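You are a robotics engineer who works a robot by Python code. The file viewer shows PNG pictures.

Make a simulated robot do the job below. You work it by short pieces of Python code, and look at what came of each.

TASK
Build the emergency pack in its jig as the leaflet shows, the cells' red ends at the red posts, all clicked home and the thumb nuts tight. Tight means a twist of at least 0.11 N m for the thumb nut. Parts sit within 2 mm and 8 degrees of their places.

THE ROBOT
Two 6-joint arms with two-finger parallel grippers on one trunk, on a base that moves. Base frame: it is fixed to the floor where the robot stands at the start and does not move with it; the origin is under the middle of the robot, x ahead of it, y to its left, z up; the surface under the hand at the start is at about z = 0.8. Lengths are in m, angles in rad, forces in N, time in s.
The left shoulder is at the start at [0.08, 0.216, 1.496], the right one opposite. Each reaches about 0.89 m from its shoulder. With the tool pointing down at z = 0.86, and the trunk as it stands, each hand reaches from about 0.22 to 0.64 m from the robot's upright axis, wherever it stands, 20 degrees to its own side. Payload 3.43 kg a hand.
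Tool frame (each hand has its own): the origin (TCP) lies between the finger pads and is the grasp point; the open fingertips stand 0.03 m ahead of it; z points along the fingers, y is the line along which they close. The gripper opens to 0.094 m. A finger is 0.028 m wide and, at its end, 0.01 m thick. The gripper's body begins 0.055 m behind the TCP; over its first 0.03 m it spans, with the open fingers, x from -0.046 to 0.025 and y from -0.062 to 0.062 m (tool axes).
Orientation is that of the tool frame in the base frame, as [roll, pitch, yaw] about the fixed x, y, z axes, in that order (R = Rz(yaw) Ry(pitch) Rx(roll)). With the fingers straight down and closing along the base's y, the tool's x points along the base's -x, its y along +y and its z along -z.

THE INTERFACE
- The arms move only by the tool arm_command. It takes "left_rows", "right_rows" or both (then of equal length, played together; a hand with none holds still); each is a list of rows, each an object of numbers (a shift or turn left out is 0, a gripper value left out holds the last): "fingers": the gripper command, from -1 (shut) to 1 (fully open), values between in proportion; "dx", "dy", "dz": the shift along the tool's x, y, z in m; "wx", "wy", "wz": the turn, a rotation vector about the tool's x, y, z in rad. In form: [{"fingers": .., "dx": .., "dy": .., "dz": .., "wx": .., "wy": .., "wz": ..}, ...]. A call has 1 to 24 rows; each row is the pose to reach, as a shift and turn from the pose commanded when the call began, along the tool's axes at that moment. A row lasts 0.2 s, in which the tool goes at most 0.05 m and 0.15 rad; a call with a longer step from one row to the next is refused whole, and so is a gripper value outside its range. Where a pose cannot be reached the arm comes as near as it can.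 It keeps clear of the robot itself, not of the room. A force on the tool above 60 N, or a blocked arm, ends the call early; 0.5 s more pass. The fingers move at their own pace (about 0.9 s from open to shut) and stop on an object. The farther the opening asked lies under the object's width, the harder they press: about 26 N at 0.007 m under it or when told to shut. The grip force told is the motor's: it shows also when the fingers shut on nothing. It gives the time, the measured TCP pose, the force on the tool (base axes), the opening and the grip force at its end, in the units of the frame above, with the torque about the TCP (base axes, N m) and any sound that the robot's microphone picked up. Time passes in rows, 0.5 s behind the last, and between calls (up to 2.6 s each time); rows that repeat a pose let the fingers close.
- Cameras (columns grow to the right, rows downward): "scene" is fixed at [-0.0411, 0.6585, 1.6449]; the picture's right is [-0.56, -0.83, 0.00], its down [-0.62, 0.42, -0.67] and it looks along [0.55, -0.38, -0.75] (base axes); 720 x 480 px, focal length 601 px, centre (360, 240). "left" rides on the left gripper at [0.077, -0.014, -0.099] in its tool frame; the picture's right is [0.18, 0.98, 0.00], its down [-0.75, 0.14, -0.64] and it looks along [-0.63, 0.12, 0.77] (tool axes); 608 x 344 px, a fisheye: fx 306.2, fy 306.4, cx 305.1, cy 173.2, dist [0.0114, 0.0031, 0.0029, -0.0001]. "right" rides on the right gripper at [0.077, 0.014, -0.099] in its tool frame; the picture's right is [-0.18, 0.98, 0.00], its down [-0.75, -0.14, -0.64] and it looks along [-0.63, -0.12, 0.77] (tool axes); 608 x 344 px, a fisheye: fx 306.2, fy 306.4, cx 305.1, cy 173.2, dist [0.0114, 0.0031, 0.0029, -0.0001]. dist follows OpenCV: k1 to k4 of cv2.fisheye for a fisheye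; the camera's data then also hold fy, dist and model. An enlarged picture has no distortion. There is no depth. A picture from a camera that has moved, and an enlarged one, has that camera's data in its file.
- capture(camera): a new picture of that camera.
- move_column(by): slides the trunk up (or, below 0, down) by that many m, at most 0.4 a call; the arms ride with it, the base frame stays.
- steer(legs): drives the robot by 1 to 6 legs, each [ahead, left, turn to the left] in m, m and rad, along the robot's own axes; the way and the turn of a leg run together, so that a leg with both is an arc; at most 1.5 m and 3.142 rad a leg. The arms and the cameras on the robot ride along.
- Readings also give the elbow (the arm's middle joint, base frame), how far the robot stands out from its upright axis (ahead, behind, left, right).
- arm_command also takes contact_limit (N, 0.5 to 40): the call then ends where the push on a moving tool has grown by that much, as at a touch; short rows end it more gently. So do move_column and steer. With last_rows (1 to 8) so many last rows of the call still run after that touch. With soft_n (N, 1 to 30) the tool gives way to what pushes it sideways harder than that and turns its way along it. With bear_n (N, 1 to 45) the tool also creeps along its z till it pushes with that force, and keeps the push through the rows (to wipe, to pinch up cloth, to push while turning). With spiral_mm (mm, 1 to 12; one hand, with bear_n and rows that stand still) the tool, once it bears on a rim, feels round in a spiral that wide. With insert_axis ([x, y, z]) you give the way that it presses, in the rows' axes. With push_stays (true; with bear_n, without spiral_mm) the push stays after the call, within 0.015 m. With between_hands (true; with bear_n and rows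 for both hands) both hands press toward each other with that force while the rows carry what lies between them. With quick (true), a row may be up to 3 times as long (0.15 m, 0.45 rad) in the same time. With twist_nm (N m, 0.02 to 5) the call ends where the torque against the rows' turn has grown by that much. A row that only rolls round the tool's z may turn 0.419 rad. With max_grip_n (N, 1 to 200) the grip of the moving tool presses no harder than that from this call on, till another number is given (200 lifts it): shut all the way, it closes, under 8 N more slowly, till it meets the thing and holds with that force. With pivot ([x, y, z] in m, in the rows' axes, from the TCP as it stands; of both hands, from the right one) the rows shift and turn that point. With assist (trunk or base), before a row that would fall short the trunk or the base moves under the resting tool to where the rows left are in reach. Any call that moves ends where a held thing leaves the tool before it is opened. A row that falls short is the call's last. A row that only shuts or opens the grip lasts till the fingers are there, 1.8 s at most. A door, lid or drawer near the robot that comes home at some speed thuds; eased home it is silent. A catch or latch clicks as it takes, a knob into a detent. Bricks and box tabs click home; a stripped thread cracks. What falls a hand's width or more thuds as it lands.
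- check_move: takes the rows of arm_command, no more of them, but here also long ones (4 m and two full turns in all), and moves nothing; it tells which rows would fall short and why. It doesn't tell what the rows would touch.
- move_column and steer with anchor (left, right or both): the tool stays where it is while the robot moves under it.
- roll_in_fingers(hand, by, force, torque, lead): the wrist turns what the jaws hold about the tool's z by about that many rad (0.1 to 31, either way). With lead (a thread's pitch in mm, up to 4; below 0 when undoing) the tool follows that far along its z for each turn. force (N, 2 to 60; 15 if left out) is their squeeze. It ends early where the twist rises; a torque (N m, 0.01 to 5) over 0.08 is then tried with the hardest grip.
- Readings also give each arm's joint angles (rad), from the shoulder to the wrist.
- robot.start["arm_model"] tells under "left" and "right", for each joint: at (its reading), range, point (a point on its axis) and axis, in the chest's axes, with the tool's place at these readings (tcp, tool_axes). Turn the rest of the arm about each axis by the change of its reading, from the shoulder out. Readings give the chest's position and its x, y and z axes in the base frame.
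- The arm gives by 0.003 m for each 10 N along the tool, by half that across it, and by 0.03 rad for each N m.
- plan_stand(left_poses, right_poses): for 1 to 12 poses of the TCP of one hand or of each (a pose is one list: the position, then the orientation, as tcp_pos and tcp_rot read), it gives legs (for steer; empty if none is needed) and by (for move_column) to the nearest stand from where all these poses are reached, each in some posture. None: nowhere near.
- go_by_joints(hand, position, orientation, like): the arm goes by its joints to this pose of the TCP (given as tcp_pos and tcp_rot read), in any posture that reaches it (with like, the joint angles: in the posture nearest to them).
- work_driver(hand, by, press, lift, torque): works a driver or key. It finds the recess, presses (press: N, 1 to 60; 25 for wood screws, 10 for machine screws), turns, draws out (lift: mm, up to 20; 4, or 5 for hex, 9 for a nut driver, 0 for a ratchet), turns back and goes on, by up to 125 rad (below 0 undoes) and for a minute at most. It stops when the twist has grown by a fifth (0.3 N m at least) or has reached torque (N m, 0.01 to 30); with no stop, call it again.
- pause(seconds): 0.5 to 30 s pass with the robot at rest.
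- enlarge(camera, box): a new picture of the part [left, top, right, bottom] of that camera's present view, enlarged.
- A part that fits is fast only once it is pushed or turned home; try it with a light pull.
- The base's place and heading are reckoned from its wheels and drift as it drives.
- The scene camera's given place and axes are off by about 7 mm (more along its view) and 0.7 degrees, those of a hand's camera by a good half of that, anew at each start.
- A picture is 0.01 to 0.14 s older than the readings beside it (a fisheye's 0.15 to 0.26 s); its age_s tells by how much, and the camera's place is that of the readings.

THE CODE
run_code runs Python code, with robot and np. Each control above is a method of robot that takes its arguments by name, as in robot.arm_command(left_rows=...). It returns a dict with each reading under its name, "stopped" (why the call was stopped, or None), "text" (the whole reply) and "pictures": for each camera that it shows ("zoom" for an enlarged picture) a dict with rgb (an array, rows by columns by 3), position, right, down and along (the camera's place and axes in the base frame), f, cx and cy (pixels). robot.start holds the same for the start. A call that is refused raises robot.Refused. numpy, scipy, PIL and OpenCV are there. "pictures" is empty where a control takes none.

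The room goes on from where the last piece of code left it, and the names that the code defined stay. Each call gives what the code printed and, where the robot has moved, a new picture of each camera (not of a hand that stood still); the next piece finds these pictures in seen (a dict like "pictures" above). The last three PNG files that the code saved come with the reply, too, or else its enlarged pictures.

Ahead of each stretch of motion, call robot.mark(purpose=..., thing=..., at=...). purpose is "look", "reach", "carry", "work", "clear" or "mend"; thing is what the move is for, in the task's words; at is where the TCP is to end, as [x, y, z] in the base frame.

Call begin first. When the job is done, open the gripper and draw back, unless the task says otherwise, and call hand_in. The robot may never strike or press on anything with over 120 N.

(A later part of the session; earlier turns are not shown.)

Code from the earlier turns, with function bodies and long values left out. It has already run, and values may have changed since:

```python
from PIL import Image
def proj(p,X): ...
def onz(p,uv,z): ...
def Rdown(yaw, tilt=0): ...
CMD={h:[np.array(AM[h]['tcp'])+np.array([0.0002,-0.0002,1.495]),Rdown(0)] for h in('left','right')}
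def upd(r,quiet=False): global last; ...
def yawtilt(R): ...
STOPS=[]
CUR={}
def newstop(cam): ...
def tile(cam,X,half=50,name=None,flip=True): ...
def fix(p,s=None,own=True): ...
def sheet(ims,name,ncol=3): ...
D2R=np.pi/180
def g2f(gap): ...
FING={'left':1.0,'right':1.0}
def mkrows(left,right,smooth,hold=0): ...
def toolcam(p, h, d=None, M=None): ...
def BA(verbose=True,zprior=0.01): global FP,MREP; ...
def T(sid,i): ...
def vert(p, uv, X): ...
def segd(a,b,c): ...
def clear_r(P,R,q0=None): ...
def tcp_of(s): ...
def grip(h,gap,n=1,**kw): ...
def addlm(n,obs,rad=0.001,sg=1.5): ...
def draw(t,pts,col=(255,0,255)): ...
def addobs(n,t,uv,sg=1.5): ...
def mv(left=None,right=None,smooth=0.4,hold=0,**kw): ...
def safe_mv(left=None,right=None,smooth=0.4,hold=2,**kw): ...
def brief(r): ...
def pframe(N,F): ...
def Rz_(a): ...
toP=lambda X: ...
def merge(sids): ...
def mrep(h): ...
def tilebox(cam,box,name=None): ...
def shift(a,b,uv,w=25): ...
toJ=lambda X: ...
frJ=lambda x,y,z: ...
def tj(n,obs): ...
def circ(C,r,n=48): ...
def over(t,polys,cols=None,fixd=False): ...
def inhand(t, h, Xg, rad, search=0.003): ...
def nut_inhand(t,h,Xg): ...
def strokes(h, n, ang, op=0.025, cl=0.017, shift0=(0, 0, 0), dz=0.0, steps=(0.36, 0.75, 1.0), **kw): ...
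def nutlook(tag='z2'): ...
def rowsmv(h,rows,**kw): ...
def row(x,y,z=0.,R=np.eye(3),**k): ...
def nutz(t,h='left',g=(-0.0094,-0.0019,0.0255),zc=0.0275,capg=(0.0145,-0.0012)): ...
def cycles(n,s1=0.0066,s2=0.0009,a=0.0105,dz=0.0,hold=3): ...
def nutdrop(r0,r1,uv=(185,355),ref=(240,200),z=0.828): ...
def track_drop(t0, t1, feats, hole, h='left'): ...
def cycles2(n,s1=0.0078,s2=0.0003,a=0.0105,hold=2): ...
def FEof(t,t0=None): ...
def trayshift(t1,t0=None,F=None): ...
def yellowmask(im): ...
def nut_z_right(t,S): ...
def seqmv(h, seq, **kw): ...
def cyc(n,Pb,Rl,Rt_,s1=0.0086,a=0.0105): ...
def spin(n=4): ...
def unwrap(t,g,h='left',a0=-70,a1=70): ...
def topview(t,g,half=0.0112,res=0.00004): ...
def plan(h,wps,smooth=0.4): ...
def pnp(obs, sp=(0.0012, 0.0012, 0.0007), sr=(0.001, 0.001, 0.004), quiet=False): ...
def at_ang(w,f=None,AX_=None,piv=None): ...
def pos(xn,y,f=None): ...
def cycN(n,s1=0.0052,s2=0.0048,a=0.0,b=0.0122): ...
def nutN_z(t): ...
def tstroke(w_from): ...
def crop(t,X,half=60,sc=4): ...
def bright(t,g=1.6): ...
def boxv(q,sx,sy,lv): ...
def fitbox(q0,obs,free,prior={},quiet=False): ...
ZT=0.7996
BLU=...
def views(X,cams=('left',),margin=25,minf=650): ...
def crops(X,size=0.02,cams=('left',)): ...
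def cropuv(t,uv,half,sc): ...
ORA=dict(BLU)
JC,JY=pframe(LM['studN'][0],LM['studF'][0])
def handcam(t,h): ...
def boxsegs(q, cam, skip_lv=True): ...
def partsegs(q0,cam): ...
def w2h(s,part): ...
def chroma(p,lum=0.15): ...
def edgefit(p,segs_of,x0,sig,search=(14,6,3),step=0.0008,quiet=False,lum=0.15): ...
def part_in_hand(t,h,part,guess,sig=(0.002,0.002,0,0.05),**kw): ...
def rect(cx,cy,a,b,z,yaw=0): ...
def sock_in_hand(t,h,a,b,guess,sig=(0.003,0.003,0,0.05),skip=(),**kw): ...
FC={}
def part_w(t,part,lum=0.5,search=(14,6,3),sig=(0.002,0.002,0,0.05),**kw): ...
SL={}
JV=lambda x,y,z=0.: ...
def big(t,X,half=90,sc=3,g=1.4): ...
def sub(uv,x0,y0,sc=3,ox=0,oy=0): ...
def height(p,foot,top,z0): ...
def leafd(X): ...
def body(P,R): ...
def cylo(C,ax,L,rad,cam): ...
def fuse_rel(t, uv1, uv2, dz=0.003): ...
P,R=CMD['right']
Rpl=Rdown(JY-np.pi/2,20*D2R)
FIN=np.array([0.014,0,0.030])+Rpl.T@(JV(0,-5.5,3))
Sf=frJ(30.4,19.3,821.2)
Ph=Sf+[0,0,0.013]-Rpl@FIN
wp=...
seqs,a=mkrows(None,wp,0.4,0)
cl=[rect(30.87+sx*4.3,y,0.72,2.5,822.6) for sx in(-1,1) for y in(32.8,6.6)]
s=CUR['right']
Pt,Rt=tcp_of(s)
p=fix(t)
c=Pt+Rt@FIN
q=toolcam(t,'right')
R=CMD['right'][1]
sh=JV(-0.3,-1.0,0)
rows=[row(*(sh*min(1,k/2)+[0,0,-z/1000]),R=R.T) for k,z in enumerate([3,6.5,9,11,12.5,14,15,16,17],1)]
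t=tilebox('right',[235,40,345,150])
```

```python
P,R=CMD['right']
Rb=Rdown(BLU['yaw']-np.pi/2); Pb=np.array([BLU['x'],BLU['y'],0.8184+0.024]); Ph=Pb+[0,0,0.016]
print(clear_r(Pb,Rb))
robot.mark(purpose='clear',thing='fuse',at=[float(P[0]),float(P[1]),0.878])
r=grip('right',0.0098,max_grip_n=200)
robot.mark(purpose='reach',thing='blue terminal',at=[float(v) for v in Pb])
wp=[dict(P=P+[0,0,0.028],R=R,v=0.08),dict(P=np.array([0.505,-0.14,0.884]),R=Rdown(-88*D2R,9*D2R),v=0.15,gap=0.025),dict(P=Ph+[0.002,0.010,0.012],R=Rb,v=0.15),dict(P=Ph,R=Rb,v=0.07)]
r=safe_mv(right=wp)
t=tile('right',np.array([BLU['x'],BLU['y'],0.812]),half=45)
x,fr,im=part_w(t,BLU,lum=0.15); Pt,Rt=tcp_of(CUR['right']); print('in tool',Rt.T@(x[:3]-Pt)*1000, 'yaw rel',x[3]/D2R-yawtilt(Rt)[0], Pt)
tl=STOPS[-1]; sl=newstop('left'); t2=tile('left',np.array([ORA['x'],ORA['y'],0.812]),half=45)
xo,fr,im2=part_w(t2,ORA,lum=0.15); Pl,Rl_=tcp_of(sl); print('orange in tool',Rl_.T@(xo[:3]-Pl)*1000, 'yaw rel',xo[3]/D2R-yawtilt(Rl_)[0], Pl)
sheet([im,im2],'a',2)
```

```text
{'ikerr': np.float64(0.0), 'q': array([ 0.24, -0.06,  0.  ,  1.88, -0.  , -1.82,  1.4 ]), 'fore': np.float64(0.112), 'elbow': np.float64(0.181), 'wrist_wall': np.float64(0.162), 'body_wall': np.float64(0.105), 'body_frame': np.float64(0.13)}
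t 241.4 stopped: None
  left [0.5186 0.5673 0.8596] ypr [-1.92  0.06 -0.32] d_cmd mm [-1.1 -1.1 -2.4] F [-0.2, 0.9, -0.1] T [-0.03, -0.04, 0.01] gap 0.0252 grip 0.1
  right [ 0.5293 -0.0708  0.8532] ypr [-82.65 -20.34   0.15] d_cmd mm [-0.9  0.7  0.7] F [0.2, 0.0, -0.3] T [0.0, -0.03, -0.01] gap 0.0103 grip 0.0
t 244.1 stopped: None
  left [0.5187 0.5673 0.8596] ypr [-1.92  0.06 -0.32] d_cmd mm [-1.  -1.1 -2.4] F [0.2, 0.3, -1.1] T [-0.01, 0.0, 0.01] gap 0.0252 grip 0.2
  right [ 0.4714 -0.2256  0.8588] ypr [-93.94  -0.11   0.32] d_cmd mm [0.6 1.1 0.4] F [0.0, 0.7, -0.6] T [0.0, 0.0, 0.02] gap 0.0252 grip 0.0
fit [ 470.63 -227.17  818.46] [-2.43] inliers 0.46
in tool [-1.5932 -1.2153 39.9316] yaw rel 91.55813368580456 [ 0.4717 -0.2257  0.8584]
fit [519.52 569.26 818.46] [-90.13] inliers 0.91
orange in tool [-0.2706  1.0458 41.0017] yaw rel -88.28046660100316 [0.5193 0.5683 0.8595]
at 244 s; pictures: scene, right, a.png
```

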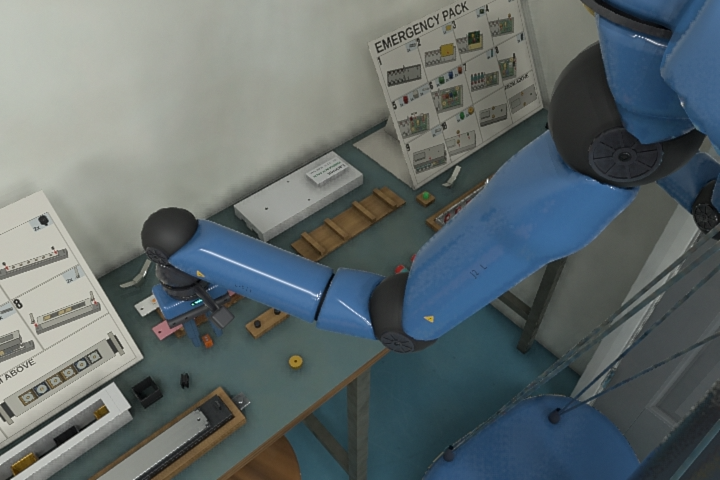

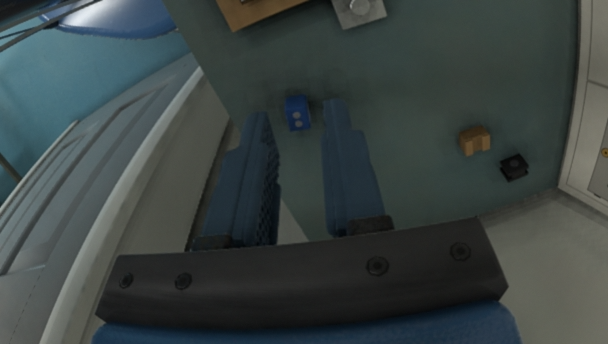

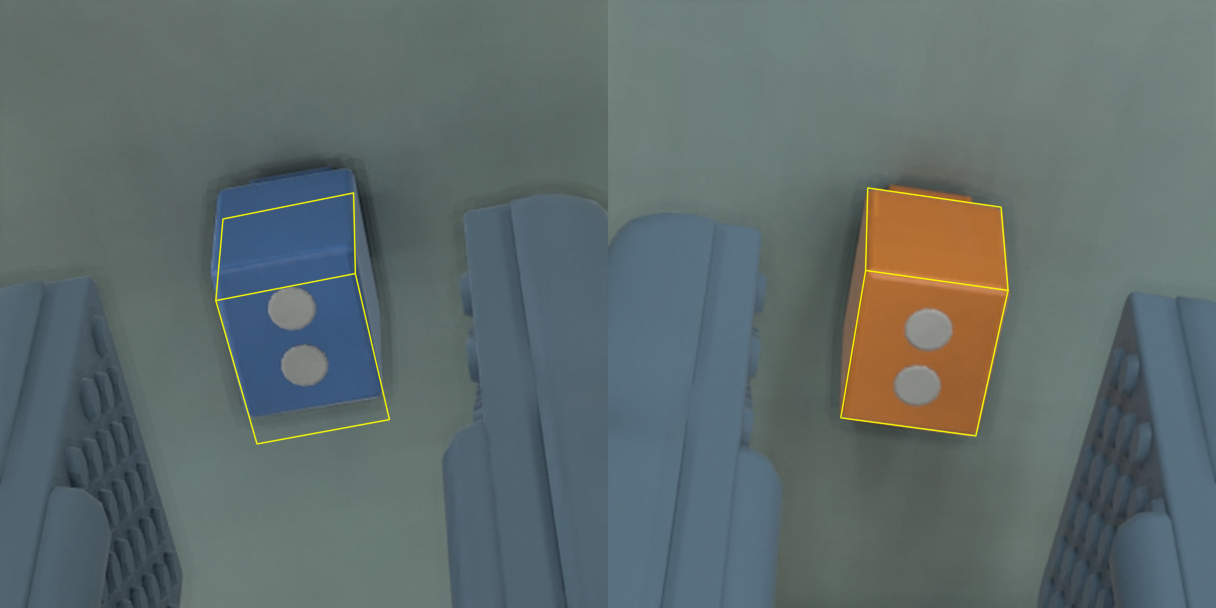

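```python
B2=dict(BLU); B2['y']=x[1]+0.0023; B2['x']=x[0]
x,fr,im=part_w(t,B2,lum=0.15,search=(8,4,3)); bt=Rt.T@(x[:3]-Pt); print('in tool',bt*1000, 'yaw rel',x[3]/D2R-yawtilt(Rt)[0])
ot=Rl_.T@(xo[:3]-Pl)
P,R=CMD['right']; Pr=P+R@(bt-[0,0,0.024])
P2,R2=CMD['left']; Pq=P2+R2@(ot-[0.0038,0,0.025]); Rq=Rz_(1.7*D2R)@R2
assert fr>0.6 and abs(bt[0])<0.003
robot.mark(purpose='reach',thing='blue and orange terminals',at=[float(v) for v in Pr])
r=mv(left=[dict(P=Pq,R=Rq,v=0.05)],right=[dict(P=Pr,R=R,v=0.05)],hold=1)
r=robot.arm_command(left_rows=[dict(fingers=-1.0)],right_rows=[dict(fingers=-1.0)]); FING['left']=FING['right']=-1.0; upd(r)
newstop('right'); newstop('left')
tb=tilebox('right',[250,65,350,165]); to=tilebox('left',[260,65,360,165])
xb,fr,im=part_in_hand(tb,'right',BLU,[0,0,-0.024,np.pi/2],search=(10,5,3))
xo2,fr,im2=part_in_hand(to,'left',ORA,[-0.0038,0,-0.025,np.pi/2],search=(10,5,3))
sheet([im,im2],'a',2)
```

```text
fit [ 470.85 -224.65  818.46] [-4.22] inliers 0.94
in tool [ 0.939  -1.1742 39.9325] yaw rel 89.7621946275476
t 245.4 stopped: None
  left [0.5241 0.5683 0.8439] ypr [-0.21  0.23 -0.26] d_cmd mm [ 0.3 -1.  -2.1] F [-0.4, -0.6, 0.6] T [-0.01, -0.02, 0.01] gap 0.0252 grip 0.1
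  right [ 0.4707 -0.2263  0.8424] ypr [-93.94  -0.11   0.32] d_cmd mm [ 1.  -0.6 -0.1] F [-0.1, 0.1, 0.3] T [-0.01, 0.01, -0.03] gap 0.0252 grip 0.0
t 246.2 stopped: None
  left [0.5235 0.5686 0.8432] ypr [-0.21  0.23 -0.26] d_cmd mm [-0.3 -0.7 -2.8] F [-0.4, -0.2, 0.2] T [0.01, 0.0, -0.01] gap 0.0105 grip 25.9
  right [ 0.4709 -0.2262  0.8421] ypr [-93.94  -0.11   0.32] d_cmd mm [ 1.2 -0.5 -0.4] F [0.5, 0.8, 0.0] T [0.01, -0.01, -0.01] gap 0.0101 grip 25.4
fit [  0.56  -0.04 -24.  ] [89.6] inliers 0.41
fit [ -3.62  -0.11 -25.  ] [89.49] inliers 0.57
at 246 s; pictures: scene, right, left, a.png
```

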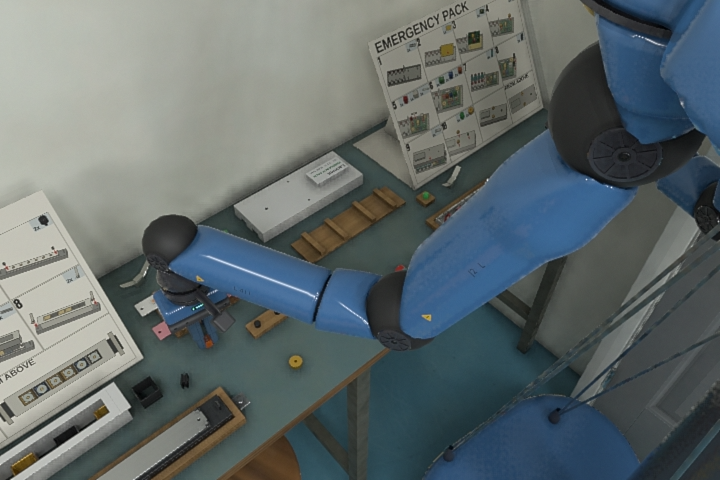

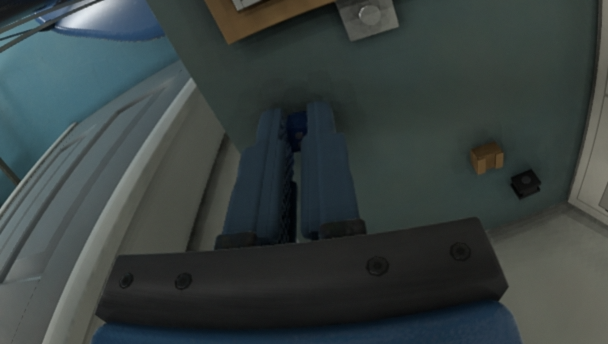

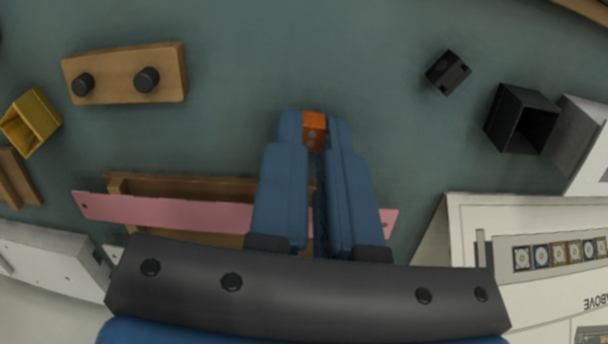

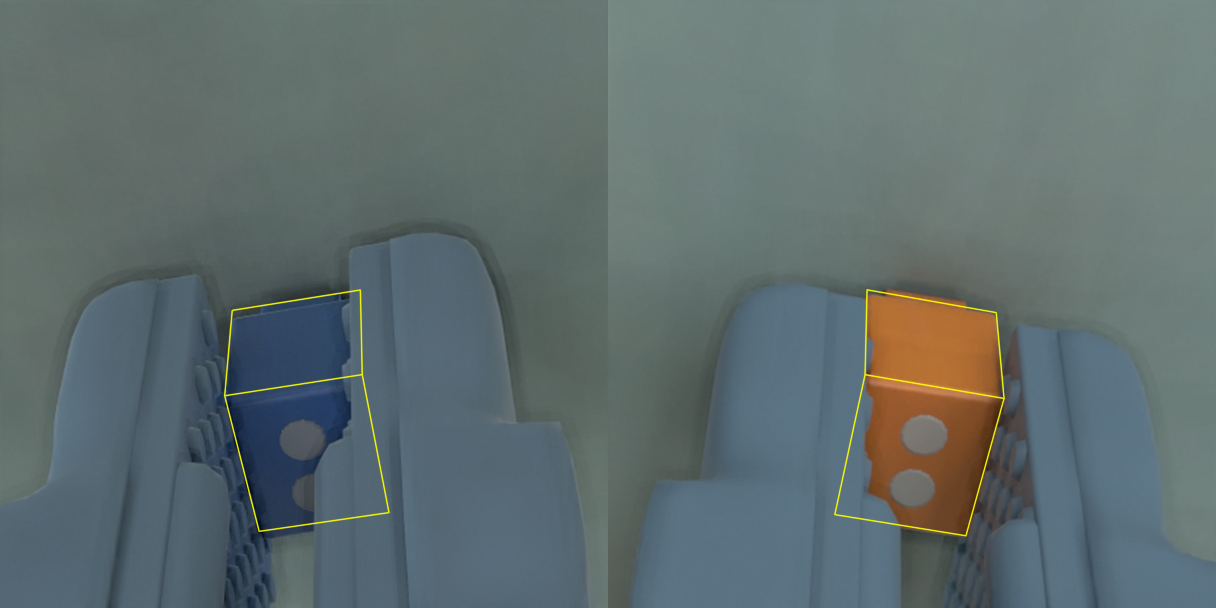

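```python
BIN=np.array([-0.0011,0,0.024]); OIN=np.array([0.0033,0,0.0251])
Rp=Rdown(JY-np.pi/2); Sb=frJ(-28.6,-8.0,822.1); Ph=Sb+[0,0,0.014]-Rp@(BIN+[0,0,0.0188]); print(Ph)
P,R=CMD['right']; P2,R2=CMD['left']; Ro=Rdown(JY+np.pi/2)
wr=[dict(P=P+[0,0,0.028],R=R,v=0.08),dict(P=Ph+[0,-0.03,0.006],R=Rp,v=0.12),dict(P=Ph,R=Rp,v=0.06)]
wl=[dict(P=P2+[0,0,0.03],R=R2,v=0.1),dict(P=np.array([0.52,0.48,0.888]),R=Rdown(22*D2R),v=0.2,w=0.7),dict(P=np.array([0.505,0.215,0.888]),R=Ro,v=0.2,w=0.7)]
robot.mark(purpose='carry',thing='blue and orange terminals',at=[float(v) for v in Ph-[0,0,0.0193]])
r=safe_mv(left=wl,right=wr)
t=tilebox('right',[255,60,345,150])
sheet([bright(t,1.5),over(t,[rect(-28.6,-8.0,5.7,7,822.1)])],'a',2)
```

```text
[ 0.4757 -0.1065  0.8789]
t 250.0 stopped: None
  left [0.504  0.2133 0.8858] ypr [97.61  0.06  0.21] d_cmd mm [-1.  -1.7 -2.2] F [0.5, 0.2, -0.1] T [0.01, 0.02, 0.01] gap 0.0105 grip 26.2
  right [ 0.4752 -0.1074  0.8775] ypr [-82.6   -0.29   0.03] d_cmd mm [-0.5 -0.9 -1.4] F [-0.1, 0.1, -0.6] T [-0.01, -0.02, 0.03] gap 0.0101 grip 26.0
at 250 s; pictures: scene, right, left, a.png
```

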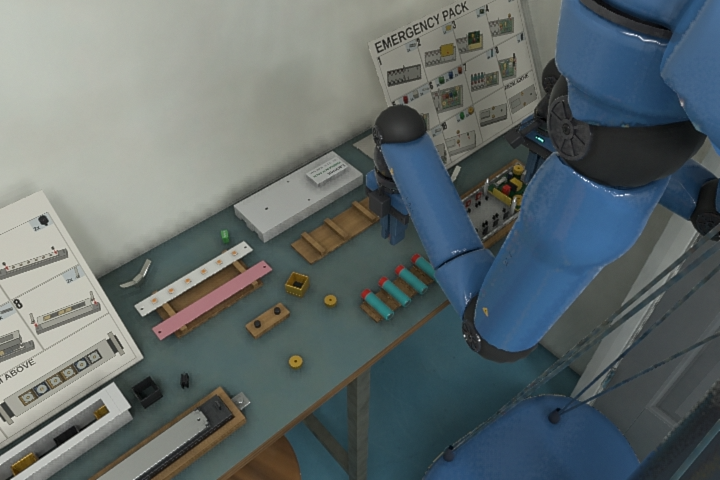

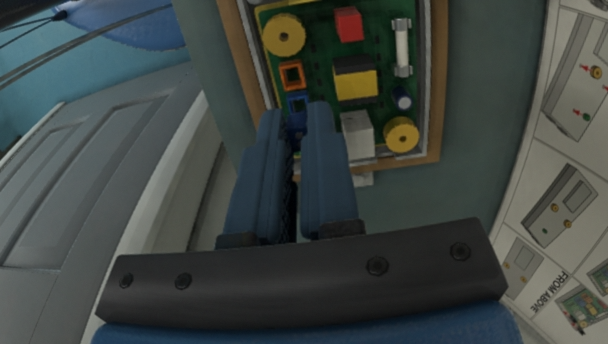

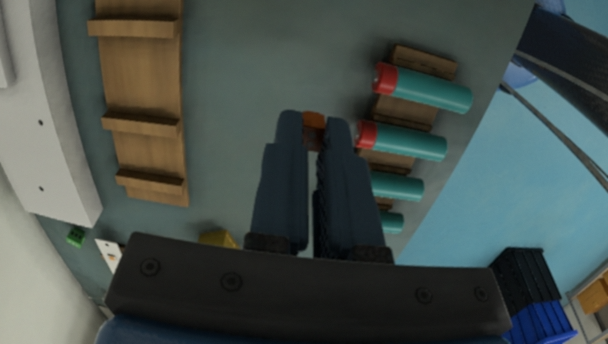

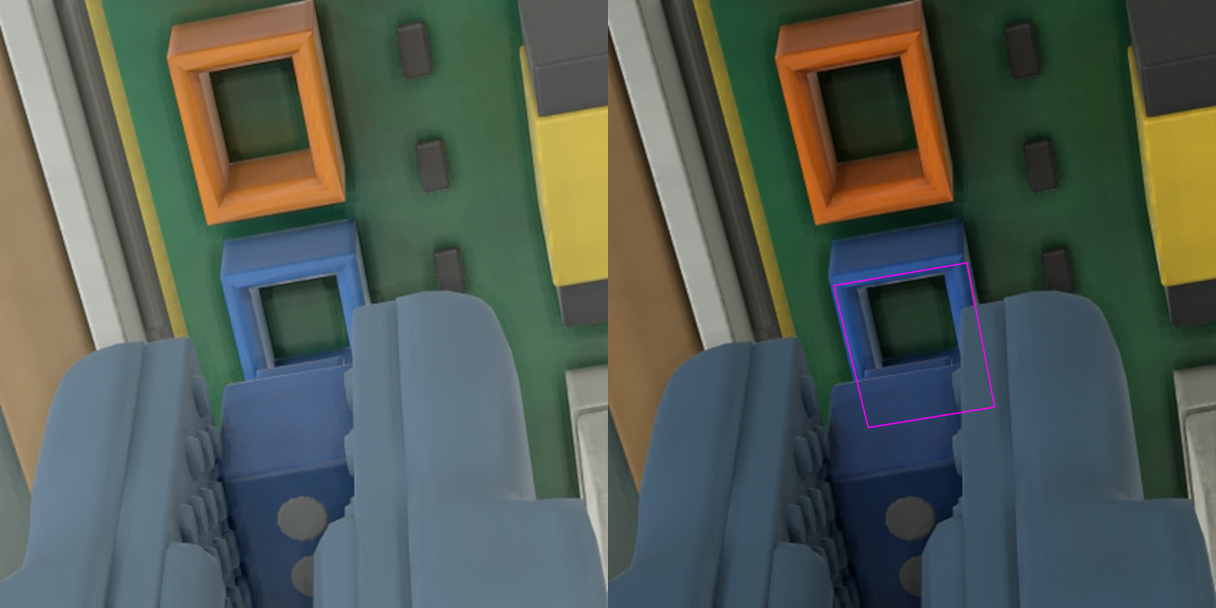

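```python
s=CUR['right']; Pt,Rt=tcp_of(s); p=fix(t); PB=BIN+[0,0,0.0188]; zpb=(Pt+Rt@PB)[2]; print(Pt,zpb,toJ(Pt+Rt@PB))
A=np.array([toJ(onz(p,uv,zpb)) for uv in [(257,371),(342,356)]]); print('plug',A,A.mean(0)-[0,4.72,0])
B=np.array([toJ(onz(p,uv,0.8221)) for uv in [(221,277),(357,253)]]); print('sock',B,B.mean(0)-[0,7,0])
B=np.array([toJ(onz(p,uv,0.8221)) for uv in [(167,57),(314,32),(345,201),(208,224)]]); print('orange',B,B.mean(0))
FC['b']=tile('right',frJ(30.9,19.7,821),half=42)
sl=CUR['left']; CE={}
CE['l1a']=tilebox('left',[365,30,485,150]); CE['l1b']=tilebox('left',[345,110,455,240]); GN={}; GN['l1']=tilebox('left',[56,216,96,256])
sheet([bright(FC['b'],1.2),bright(CE['l1a'],1.3),bright(CE['l1b'],1.3),bright(GN['l1'],1.6)],'a',2)
```

```text
[ 0.4762 -0.1061  0.8758] 0.8330144488213569 [-28.01  -7.99 833.01]
plug [[-31.75  -3.48 833.01]
 [-24.77  -3.4  833.01]] [-28.26  -8.16 833.01]
sock [[-34.49  -0.21 822.1 ]
 [-22.87  -0.15 822.1 ]] [-28.68  -7.18 822.1 ]
orange [[-34.51  18.72 822.1 ]
 [-22.91  18.54 822.1 ]
 [-23.03   4.54 822.1 ]
 [-34.49   4.63 822.1 ]] [-28.735   11.6075 822.1   ]
at 250 s; pictures: a.png
```

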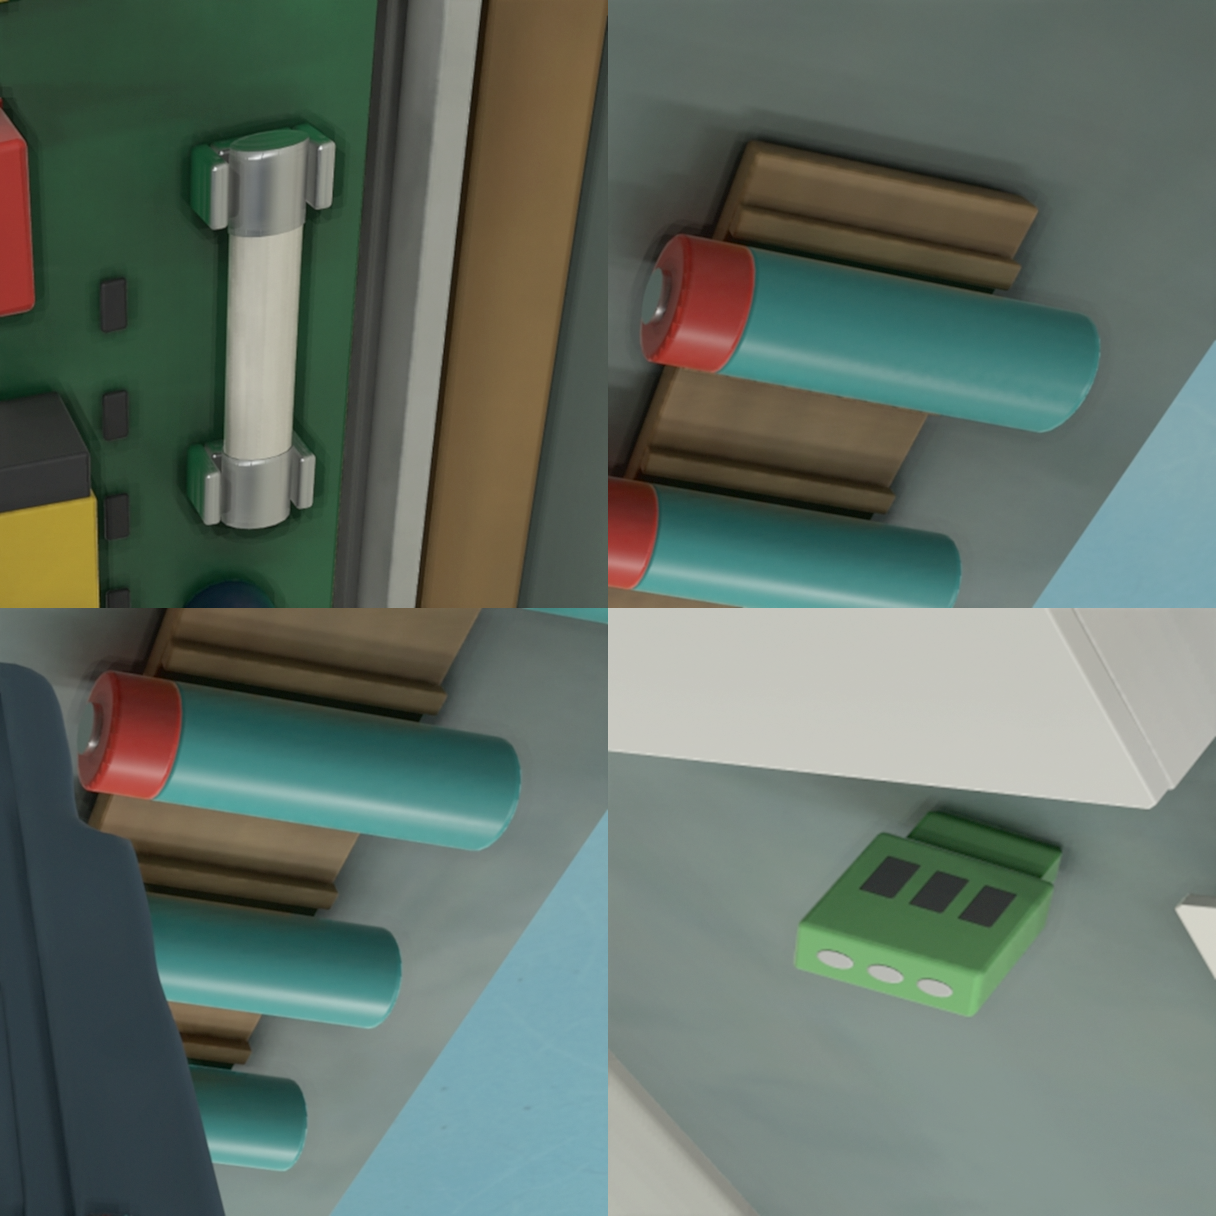

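```python
def plug_in(h,shift,thing,force=12,sp=2.5,axis=None):
    P,R=CMD[h]
    robot.mark(purpose='work',thing=thing,at=[float(v) for v in P+shift-[0,0,0.008]])
    mv(**{h:[dict(P=P+shift,R=R,v=0.04)]})
    R=CMD[h][1]; dn=R.T@np.array([0,0,-1.])
    r=rowsmv(h,[row(0,0,0)]*2,bear_n=force,spiral_mm=sp,insert_axis=[float(v) for v in dn])
    CMD[h]=[np.array(r[h+'_tcp_pos']),R]; newstop(h); return r
r=plug_in('right',JV(-0.4,0.3,-9),'blue terminal')
t=tilebox('right',[255,60,345,150]); sheet([bright(t,1.5)],'a',2)
```

```text
t 251.0 stopped: None
  left [0.5042 0.2132 0.8859] ypr [97.49  0.    0.21] d_cmd mm [-0.8 -1.8 -2.1] F [-0.5, 0.4, -0.5] T [0.03, 0.02, -0.01] gap 0.0105 grip 26.2
  right [ 0.4752 -0.107   0.869 ] ypr [-82.6   -0.29  -0.09] d_cmd mm [-0.1 -0.7 -0.9] F [0.1, -1.1, 0.3] T [-0.01, 0.01, 0.0] gap 0.0101 grip 26.0
t 253.5 stopped: stopped in row 2 (right hand): it sank and bears again, or is held from two sides; the commanded pose is now the measured one
  left [0.5038 0.2134 0.886 ] ypr [97.49  0.06  0.21] d_cmd mm [-1.2 -1.6 -2. ] F [-0.5, 0.5, 0.2] T [0.02, -0.03, 0.02] gap 0.0105 grip 26.4
  right [ 0.4755 -0.1064  0.8599] ypr [-82.6   -0.17  -0.09] d_cmd mm [0. 0. 0.] F [-2.3, 0.3, 1.2] T [0.05, 0.0, -0.02] gap 0.0101 grip 25.9
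   | the right tool went since the first touch: [0.0, -0.0004, 0.0001]
   | heard: snap
   mean force, tool axes [-0.64 -0.96 -5.09]
at 253 s; pictures: scene, right, a.png
```

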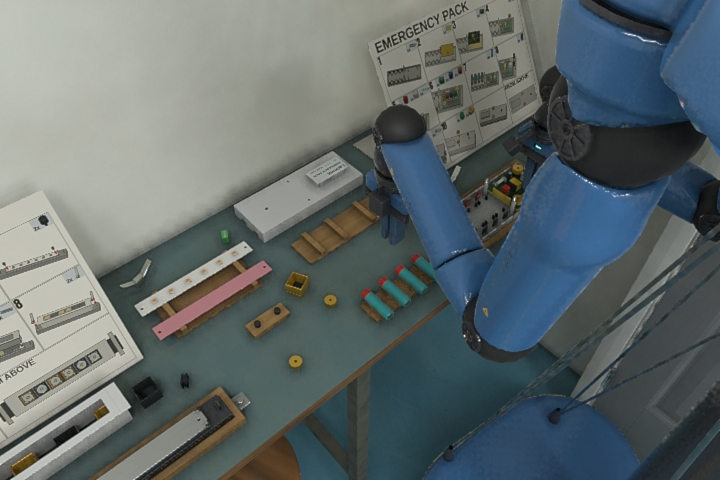

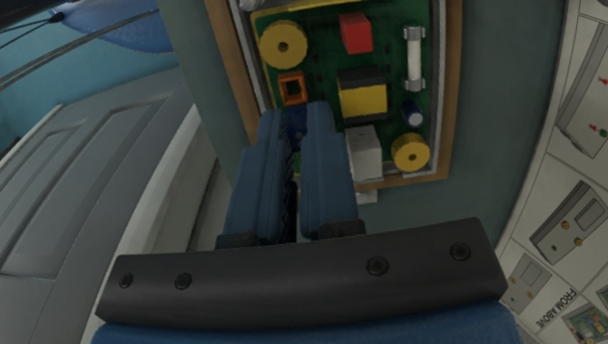

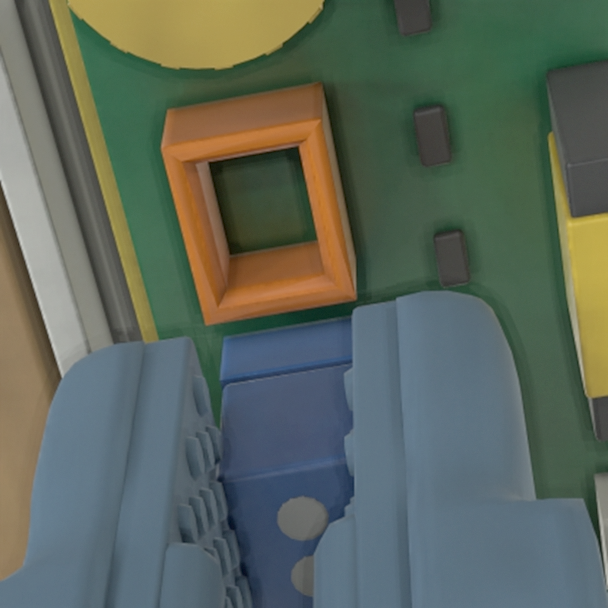

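```python
P,R=CMD['right']; P2,R2=CMD['left']
robot.mark(purpose='clear',thing='blue terminal',at=[0.445,-0.285,0.912])
r=grip('right',0.017)
PARK=np.array([0.445,-0.285,0.912]); RPARK=Rdown(20*D2R,5*D2R)
So=frJ(-28.7,11.3,822.1); OPB=OIN+[0,0,0.0188]; Ph=So+[0,0,0.014]-Ro@OPB+[0,0,0.002]; print(Ph)
wr=[dict(P=P+[0,0,0.022],R=R,v=0.1),dict(P=np.array([0.468,-0.20,0.895]),R=Rdown(-50*D2R),v=0.2,w=0.7),dict(P=PARK,R=RPARK,v=0.2,w=0.7,gap=0.03)]
wl=[dict(P=np.array([0.487,0.09,0.903]),R=Ro,v=0.10),dict(P=np.array([0.474,-0.072,0.903]),R=Ro,v=0.10),dict(P=Ph,R=Ro,v=0.06)]
seqs,a=mkrows(wl,wr,0.4,0)
def bodyL(P,R): return [np.array(P)+R@np.array(v) for v in [(-0.046,0.062,-0.055),(-0.046,-0.062,-0.055),(0.028,0.062,-0.055),(0.028,-0.062,-0.055),(0.1,-0.034,-0.1),(0.1,0.006,-0.1)]]
for (pl,Rl1,_),(pr,Rr1,_) in zip(seqs['left'],seqs['right']): print(toJ(pl+Rl1@OPB).round(0),np.round(pr,3),round(min(b[1] for b in bodyL(pl,Rl1))-max(b[1] for b in body(pr,Rr1)),3))
robot.mark(purpose='carry',thing='orange terminal',at=[float(v) for v in Ph-[0,0,0.0213]])
r=safe_mv(left=wl,right=wr)
t=tilebox('left',[265,60,355,150])
sheet([bright(t,1.4),over(t,[rect(-28.7,11.3,5.7,7,822.1)])],'a',2)
```

```text
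t 254.2 stopped: None
  left [0.5042 0.2133 0.8856] ypr [97.49  0.    0.21] d_cmd mm [-0.8 -1.7 -2.4] F [0.1, 0.0, -0.2] T [-0.01, 0.03, -0.06] gap 0.0105 grip 26.0
  right [ 0.4756 -0.1066  0.8596] ypr [-82.6   -0.17   0.03] d_cmd mm [ 0.1 -0.2 -0.3] F [-0.9, -0.6, 0.0] T [0.01, 0.05, -0.01] gap 0.0169 grip 0.1
[ 0.4728 -0.0852  0.882 ]
[ 41. 300. 845.] [ 0.476 -0.106  0.865] 0.113
[ 37. 286. 846.] [ 0.475 -0.111  0.877] 0.103
[ 32. 267. 849.] [ 0.474 -0.127  0.885] 0.099
[ 27. 249. 851.] [ 0.472 -0.15   0.888] 0.102
[ 22. 230. 853.] [ 0.47  -0.173  0.891] 0.108
[ 16. 211. 856.] [ 0.468 -0.194  0.894] 0.113
[ 11. 193. 858.] [ 0.466 -0.208  0.897] 0.114
[  6. 174. 859.] [ 0.463 -0.218  0.899] 0.112
[  2. 155. 859.] [ 0.461 -0.227  0.9  ] 0.112
[ -2. 136. 859.] [ 0.458 -0.237  0.902] 0.107
[ -6. 117. 859.] [ 0.455 -0.246  0.904] 0.098
[-10.  97. 859.] [ 0.453 -0.256  0.906] 0.091
[-14.  78. 859.] [ 0.45  -0.266  0.908] 0.081
[-18.  59. 859.] [ 0.448 -0.275  0.91 ] 0.066
[-22.  40. 859.] [ 0.446 -0.283  0.912] 0.052
[-25.  26. 856.] [ 0.445 -0.285  0.912] 0.038
[-27.  17. 848.] [ 0.445 -0.285  0.912] 0.03
[-28.  13. 840.] [ 0.445 -0.285  0.912] 0.025
[-29.  11. 838.] [ 0.445 -0.285  0.912] 0.024
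t 258.6 stopped: None
  left [ 0.4718 -0.0876  0.8807] ypr [97.49  0.    0.21] d_cmd mm [-1.  -2.4 -1.3] F [0.2, 0.2, 0.0] T [-0.01, 0.03, 0.01] gap 0.0105 grip 26.3
  right [ 0.4459 -0.2862  0.9108] ypr [19.97 -5.04 -0.15] d_cmd mm [ 0.9 -1.2 -1.2] F [-0.3, -0.7, -0.5] T [0.01, 0.0, -0.03] gap 0.0303 grip 0.0
at 259 s; pictures: scene, right, left, a.png
```

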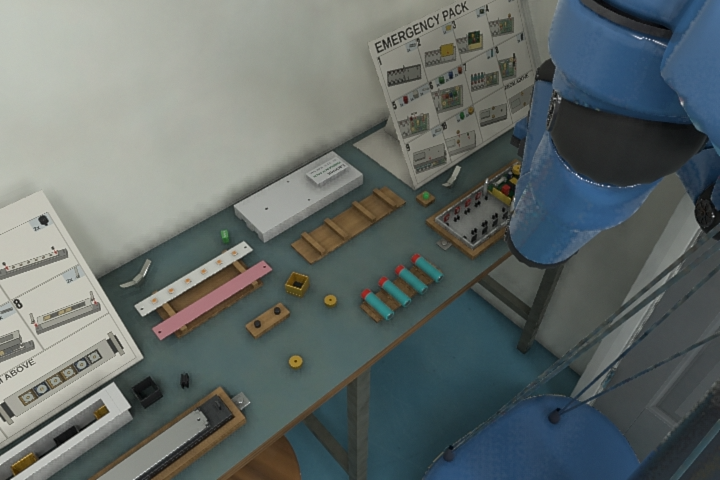

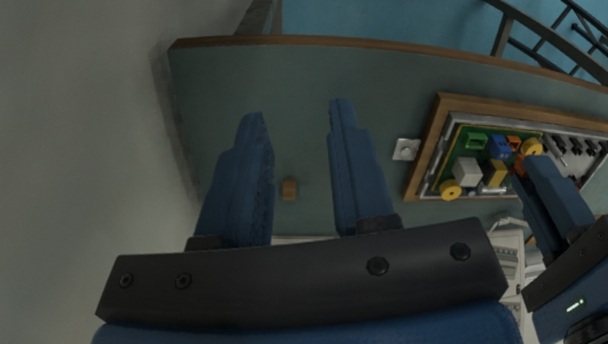

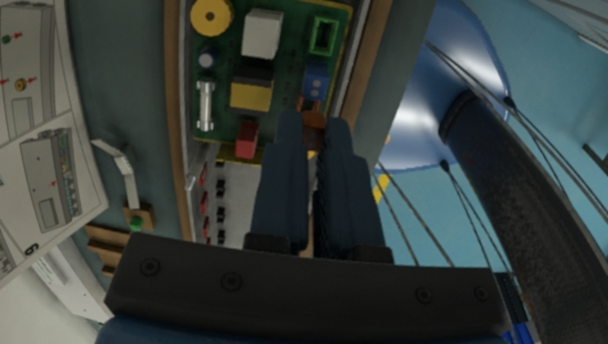

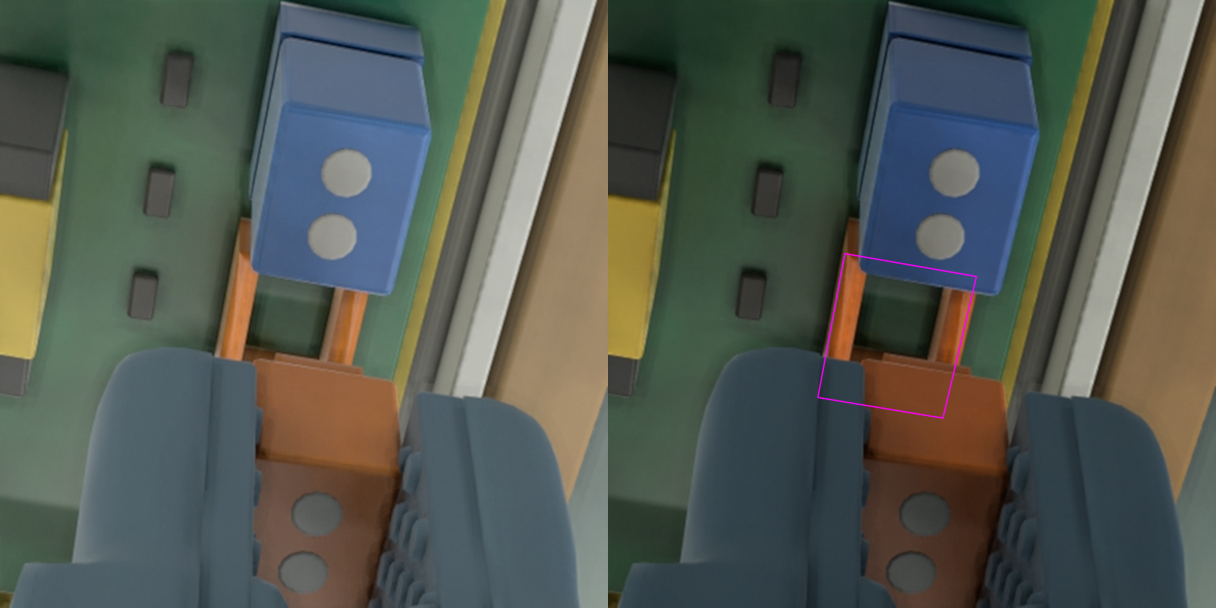

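```python
s=CUR['left']; Pt,Rt=tcp_of(s); p=fix(t); zpb=(Pt+Rt@OPB)[2]; print(Pt,zpb,toJ(Pt+Rt@OPB))
A=np.array([toJ(onz(p,uv,zpb)) for uv in [(276,353),(362,368)]]); print('plug',A,A.mean(0)+[0,4.72,0])
B=np.array([toJ(onz(p,uv,0.8356)) for uv in [(347,173),(332,237)]]); print('blue screws',B,B.mean(0))
B=np.array([toJ(onz(p,uv,0.8356)) for uv in [(283,102),(431,128),(388,294),(252,270)]]); print('blue top',B,B.mean(0))
B=np.array([toJ(onz(p,uv,0.8221)) for uv in [(237,252),(367,292),(350,366),(218,356)]]); print('orange sock sides',B)
B=np.array([toJ(onz(p,uv,0.8153)) for uv in [(281,2),(420,28)]]); print('blue foot',B)
tr=tile('right',frJ(-28.7,11.3,828),half=25); SL['p1']=tile('right',frJ(0,-60,812),half=45)
SL['p1a']=tile('right',frJ(-17,-60,812),half=20); SL['p1b']=tile('right',frJ(17,-60,812),half=20)
sheet([bright(tr,1.5),bright(SL['p1'],1.3),bright(SL['p1a'],1.3),bright(SL['p1b'],1.3)],'a',2)
```

```text
[ 0.4718 -0.0869  0.8811] 0.8371620405886926 [-29.99   9.64 837.16]
plug [[-26.53   4.98 837.16]
 [-33.5    5.03 837.16]] [-30.015   9.725 837.16 ]
blue screws [[-29.15  -9.93 835.6 ]
 [-29.08  -4.71 835.6 ]] [-29.115  -7.32  835.6  ]
blue top [[-23.41 -14.38 835.6 ]
 [-34.53 -14.46 835.6 ]
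 [-34.36  -0.86 835.6 ]
 [-23.53  -0.89 835.6 ]] [-28.9575  -7.6475 835.6   ]
orange sock sides [[-23.03   4.19 822.1 ]
 [-34.64   5.76 822.1 ]
 [-34.69  12.97 822.1 ]
 [-23.08  14.14 822.1 ]]
blue foot [[-23.26 -14.7  815.3 ]
 [-34.84 -14.73 815.3 ]]
at 259 s; pictures: a.png
```

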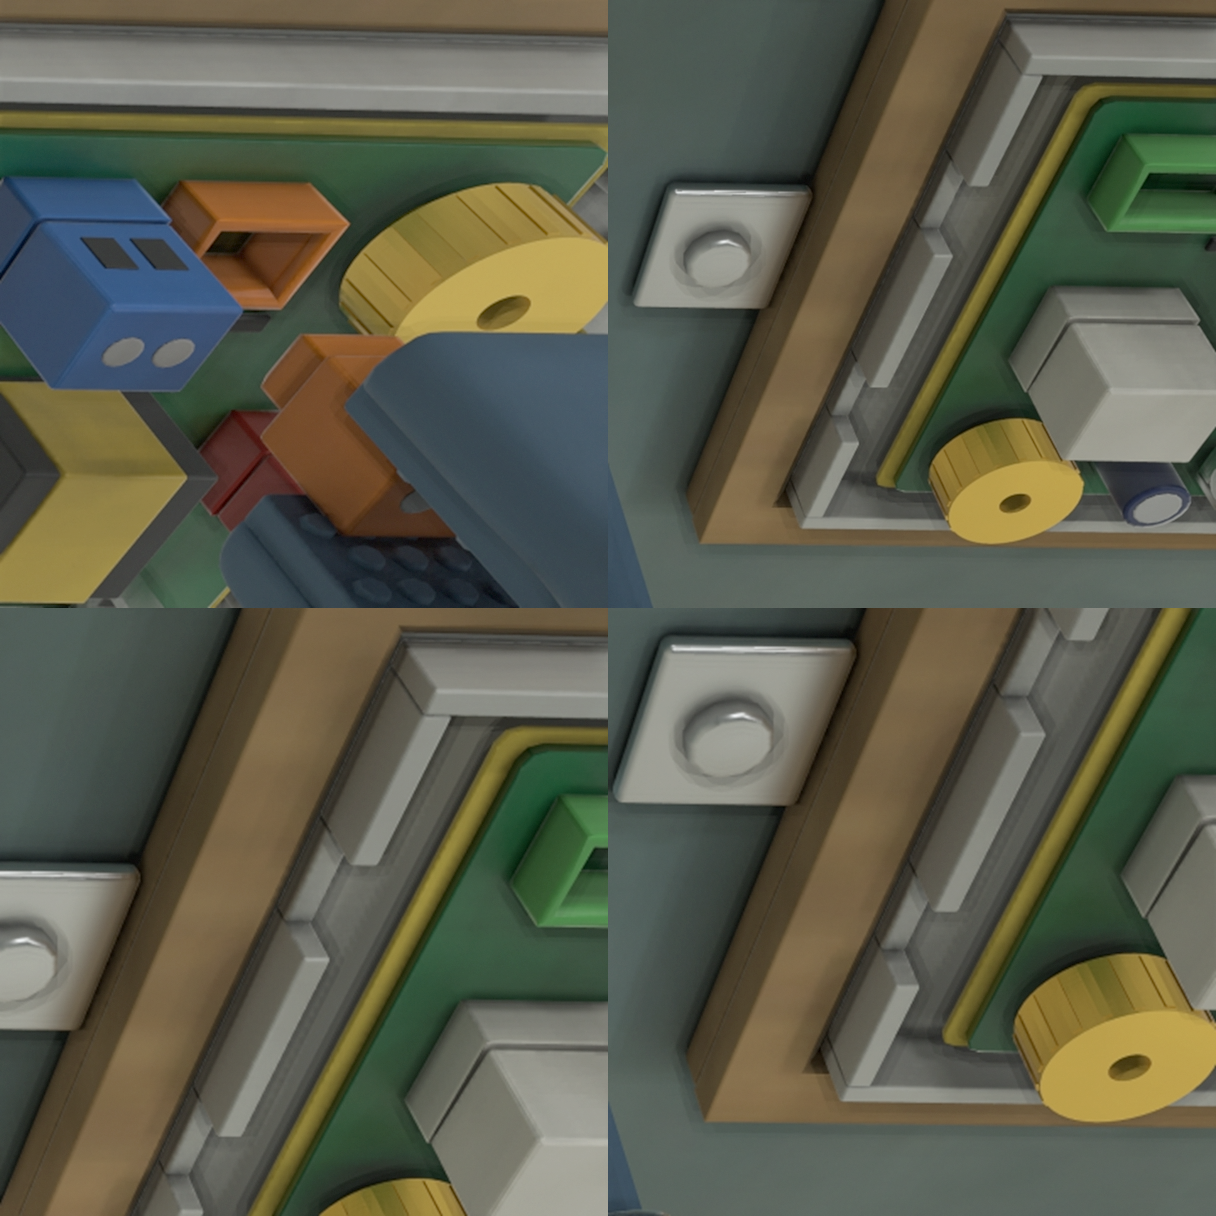

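```python
r=plug_in('left',JV(1.0,1.5,-12),'orange terminal')
t=tilebox('left',[265,60,355,150]); newstop('right'); tr=tile('right',frJ(-28.7,11.3,828),half=25); sheet([bright(t,1.4),bright(tr,1.5)],'a',2)
```

```text
t 259.7 stopped: None
  left [ 0.4722 -0.0854  0.8696] ypr [97.49  0.06  0.21] d_cmd mm [-1.4 -1.8 -0.4] F [-0.1, -0.4, -0.7] T [-0.03, -0.03, 0.01] gap 0.0105 grip 25.8
  right [ 0.4459 -0.2863  0.9108] ypr [19.97 -5.04 -0.15] d_cmd mm [ 0.9 -1.3 -1.2] F [-0.4, 0.4, -0.8] T [-0.01, -0.01, 0.0] gap 0.0303 grip 0.1
t 261.7 stopped: stopped in row 2 (left hand): it sank and bears again, or is held from two sides; the commanded pose is now the measured one
  left [ 0.4731 -0.0857  0.8599] ypr [97.32  0.23  0.03] d_cmd mm [0. 0. 0.] F [-1.3, 1.1, 2.2] T [0.01, -0.02, -0.03] gap 0.0105 grip 26.1
  right [ 0.4456 -0.2862  0.911 ] ypr [19.97 -5.04 -0.15] d_cmd mm [ 0.6 -1.2 -1. ] F [0.0, -0.2, 0.1] T [0.0, 0.02, -0.03] gap 0.0303 grip 0.0
   | the left tool went since the first touch: [0.0002, -0.0005, 0.0002]
   | heard: snap
   mean force, tool axes [-0.74 -0.   -5.43]
at 262 s; pictures: scene, left, a.png
```

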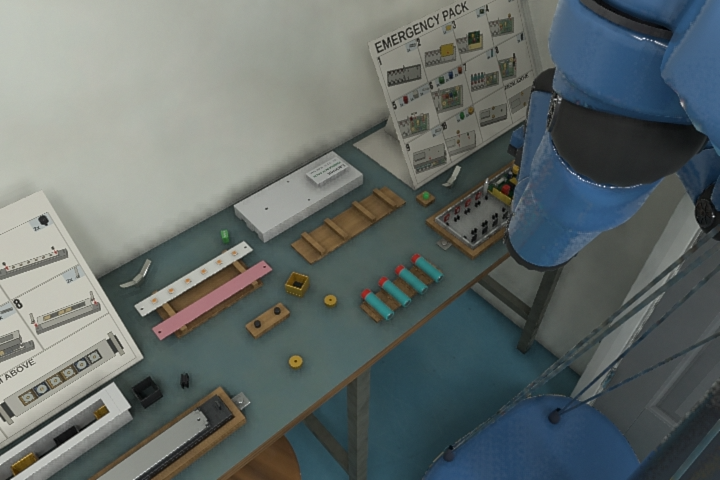

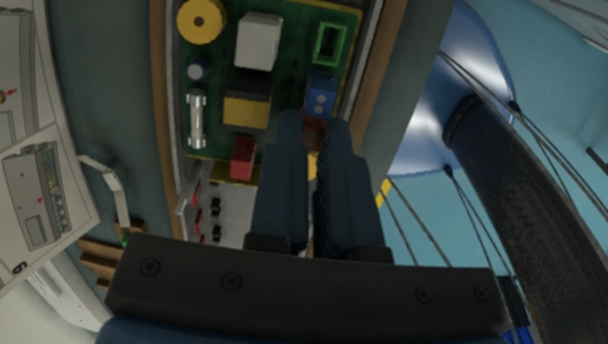

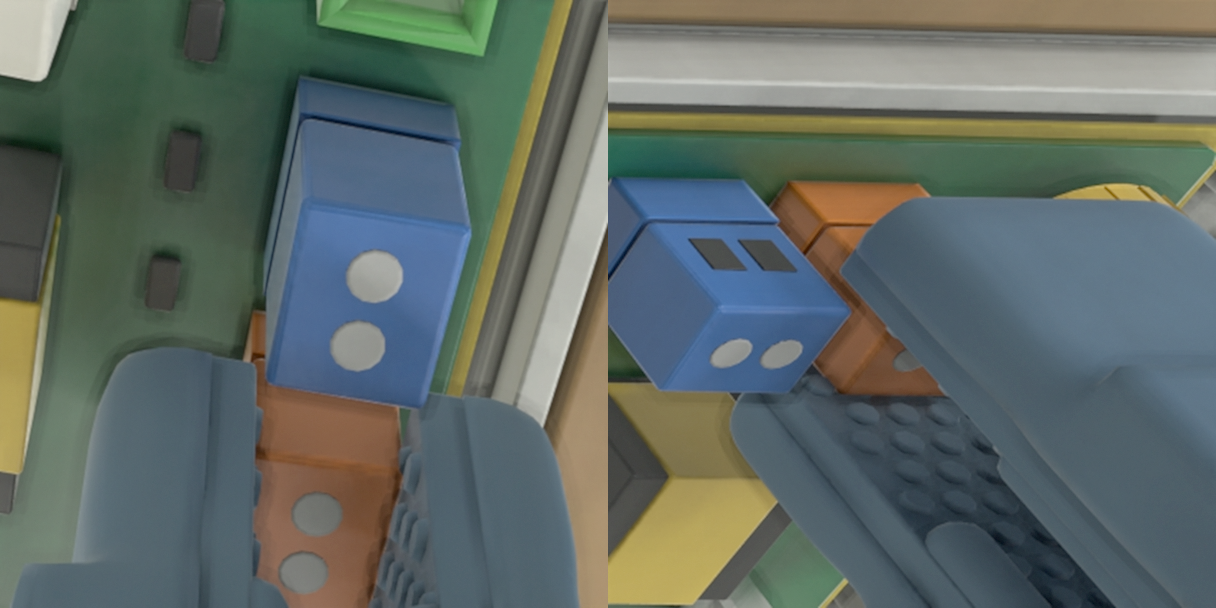

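```python
SL['l1']=tilebox('left',[190,0,370,60]) if False else None
now=newstop('scene'); ps=fix(now['raw'],now)
ts=tilebox('scene',[130,170,310,290]); Image.fromarray(bright(ts,1.3)).save('a.png')
ts2=tilebox('scene',[350,235,470,330]); Image.fromarray(bright(ts2,1.3)).save('b.png')
ts3=tilebox('scene',[410,160,530,260]); Image.fromarray(bright(ts3,1.5)).save('c.png')
for uv in[(100,279),(170,239),(232,205),(350,139)]: print(onz(ps,uv,ZT))
print(ts['rgb'].shape,ts2['rgb'].shape)
```

```text
[0.7682 0.6677 0.7996]
[0.7884 0.5272 0.7996]
[0.8048 0.3897 0.7996]
[0.8451 0.0803 0.7996]
(480, 720, 3) (480, 720, 3)
at 262 s; pictures: a.png, b.png, c.png
```

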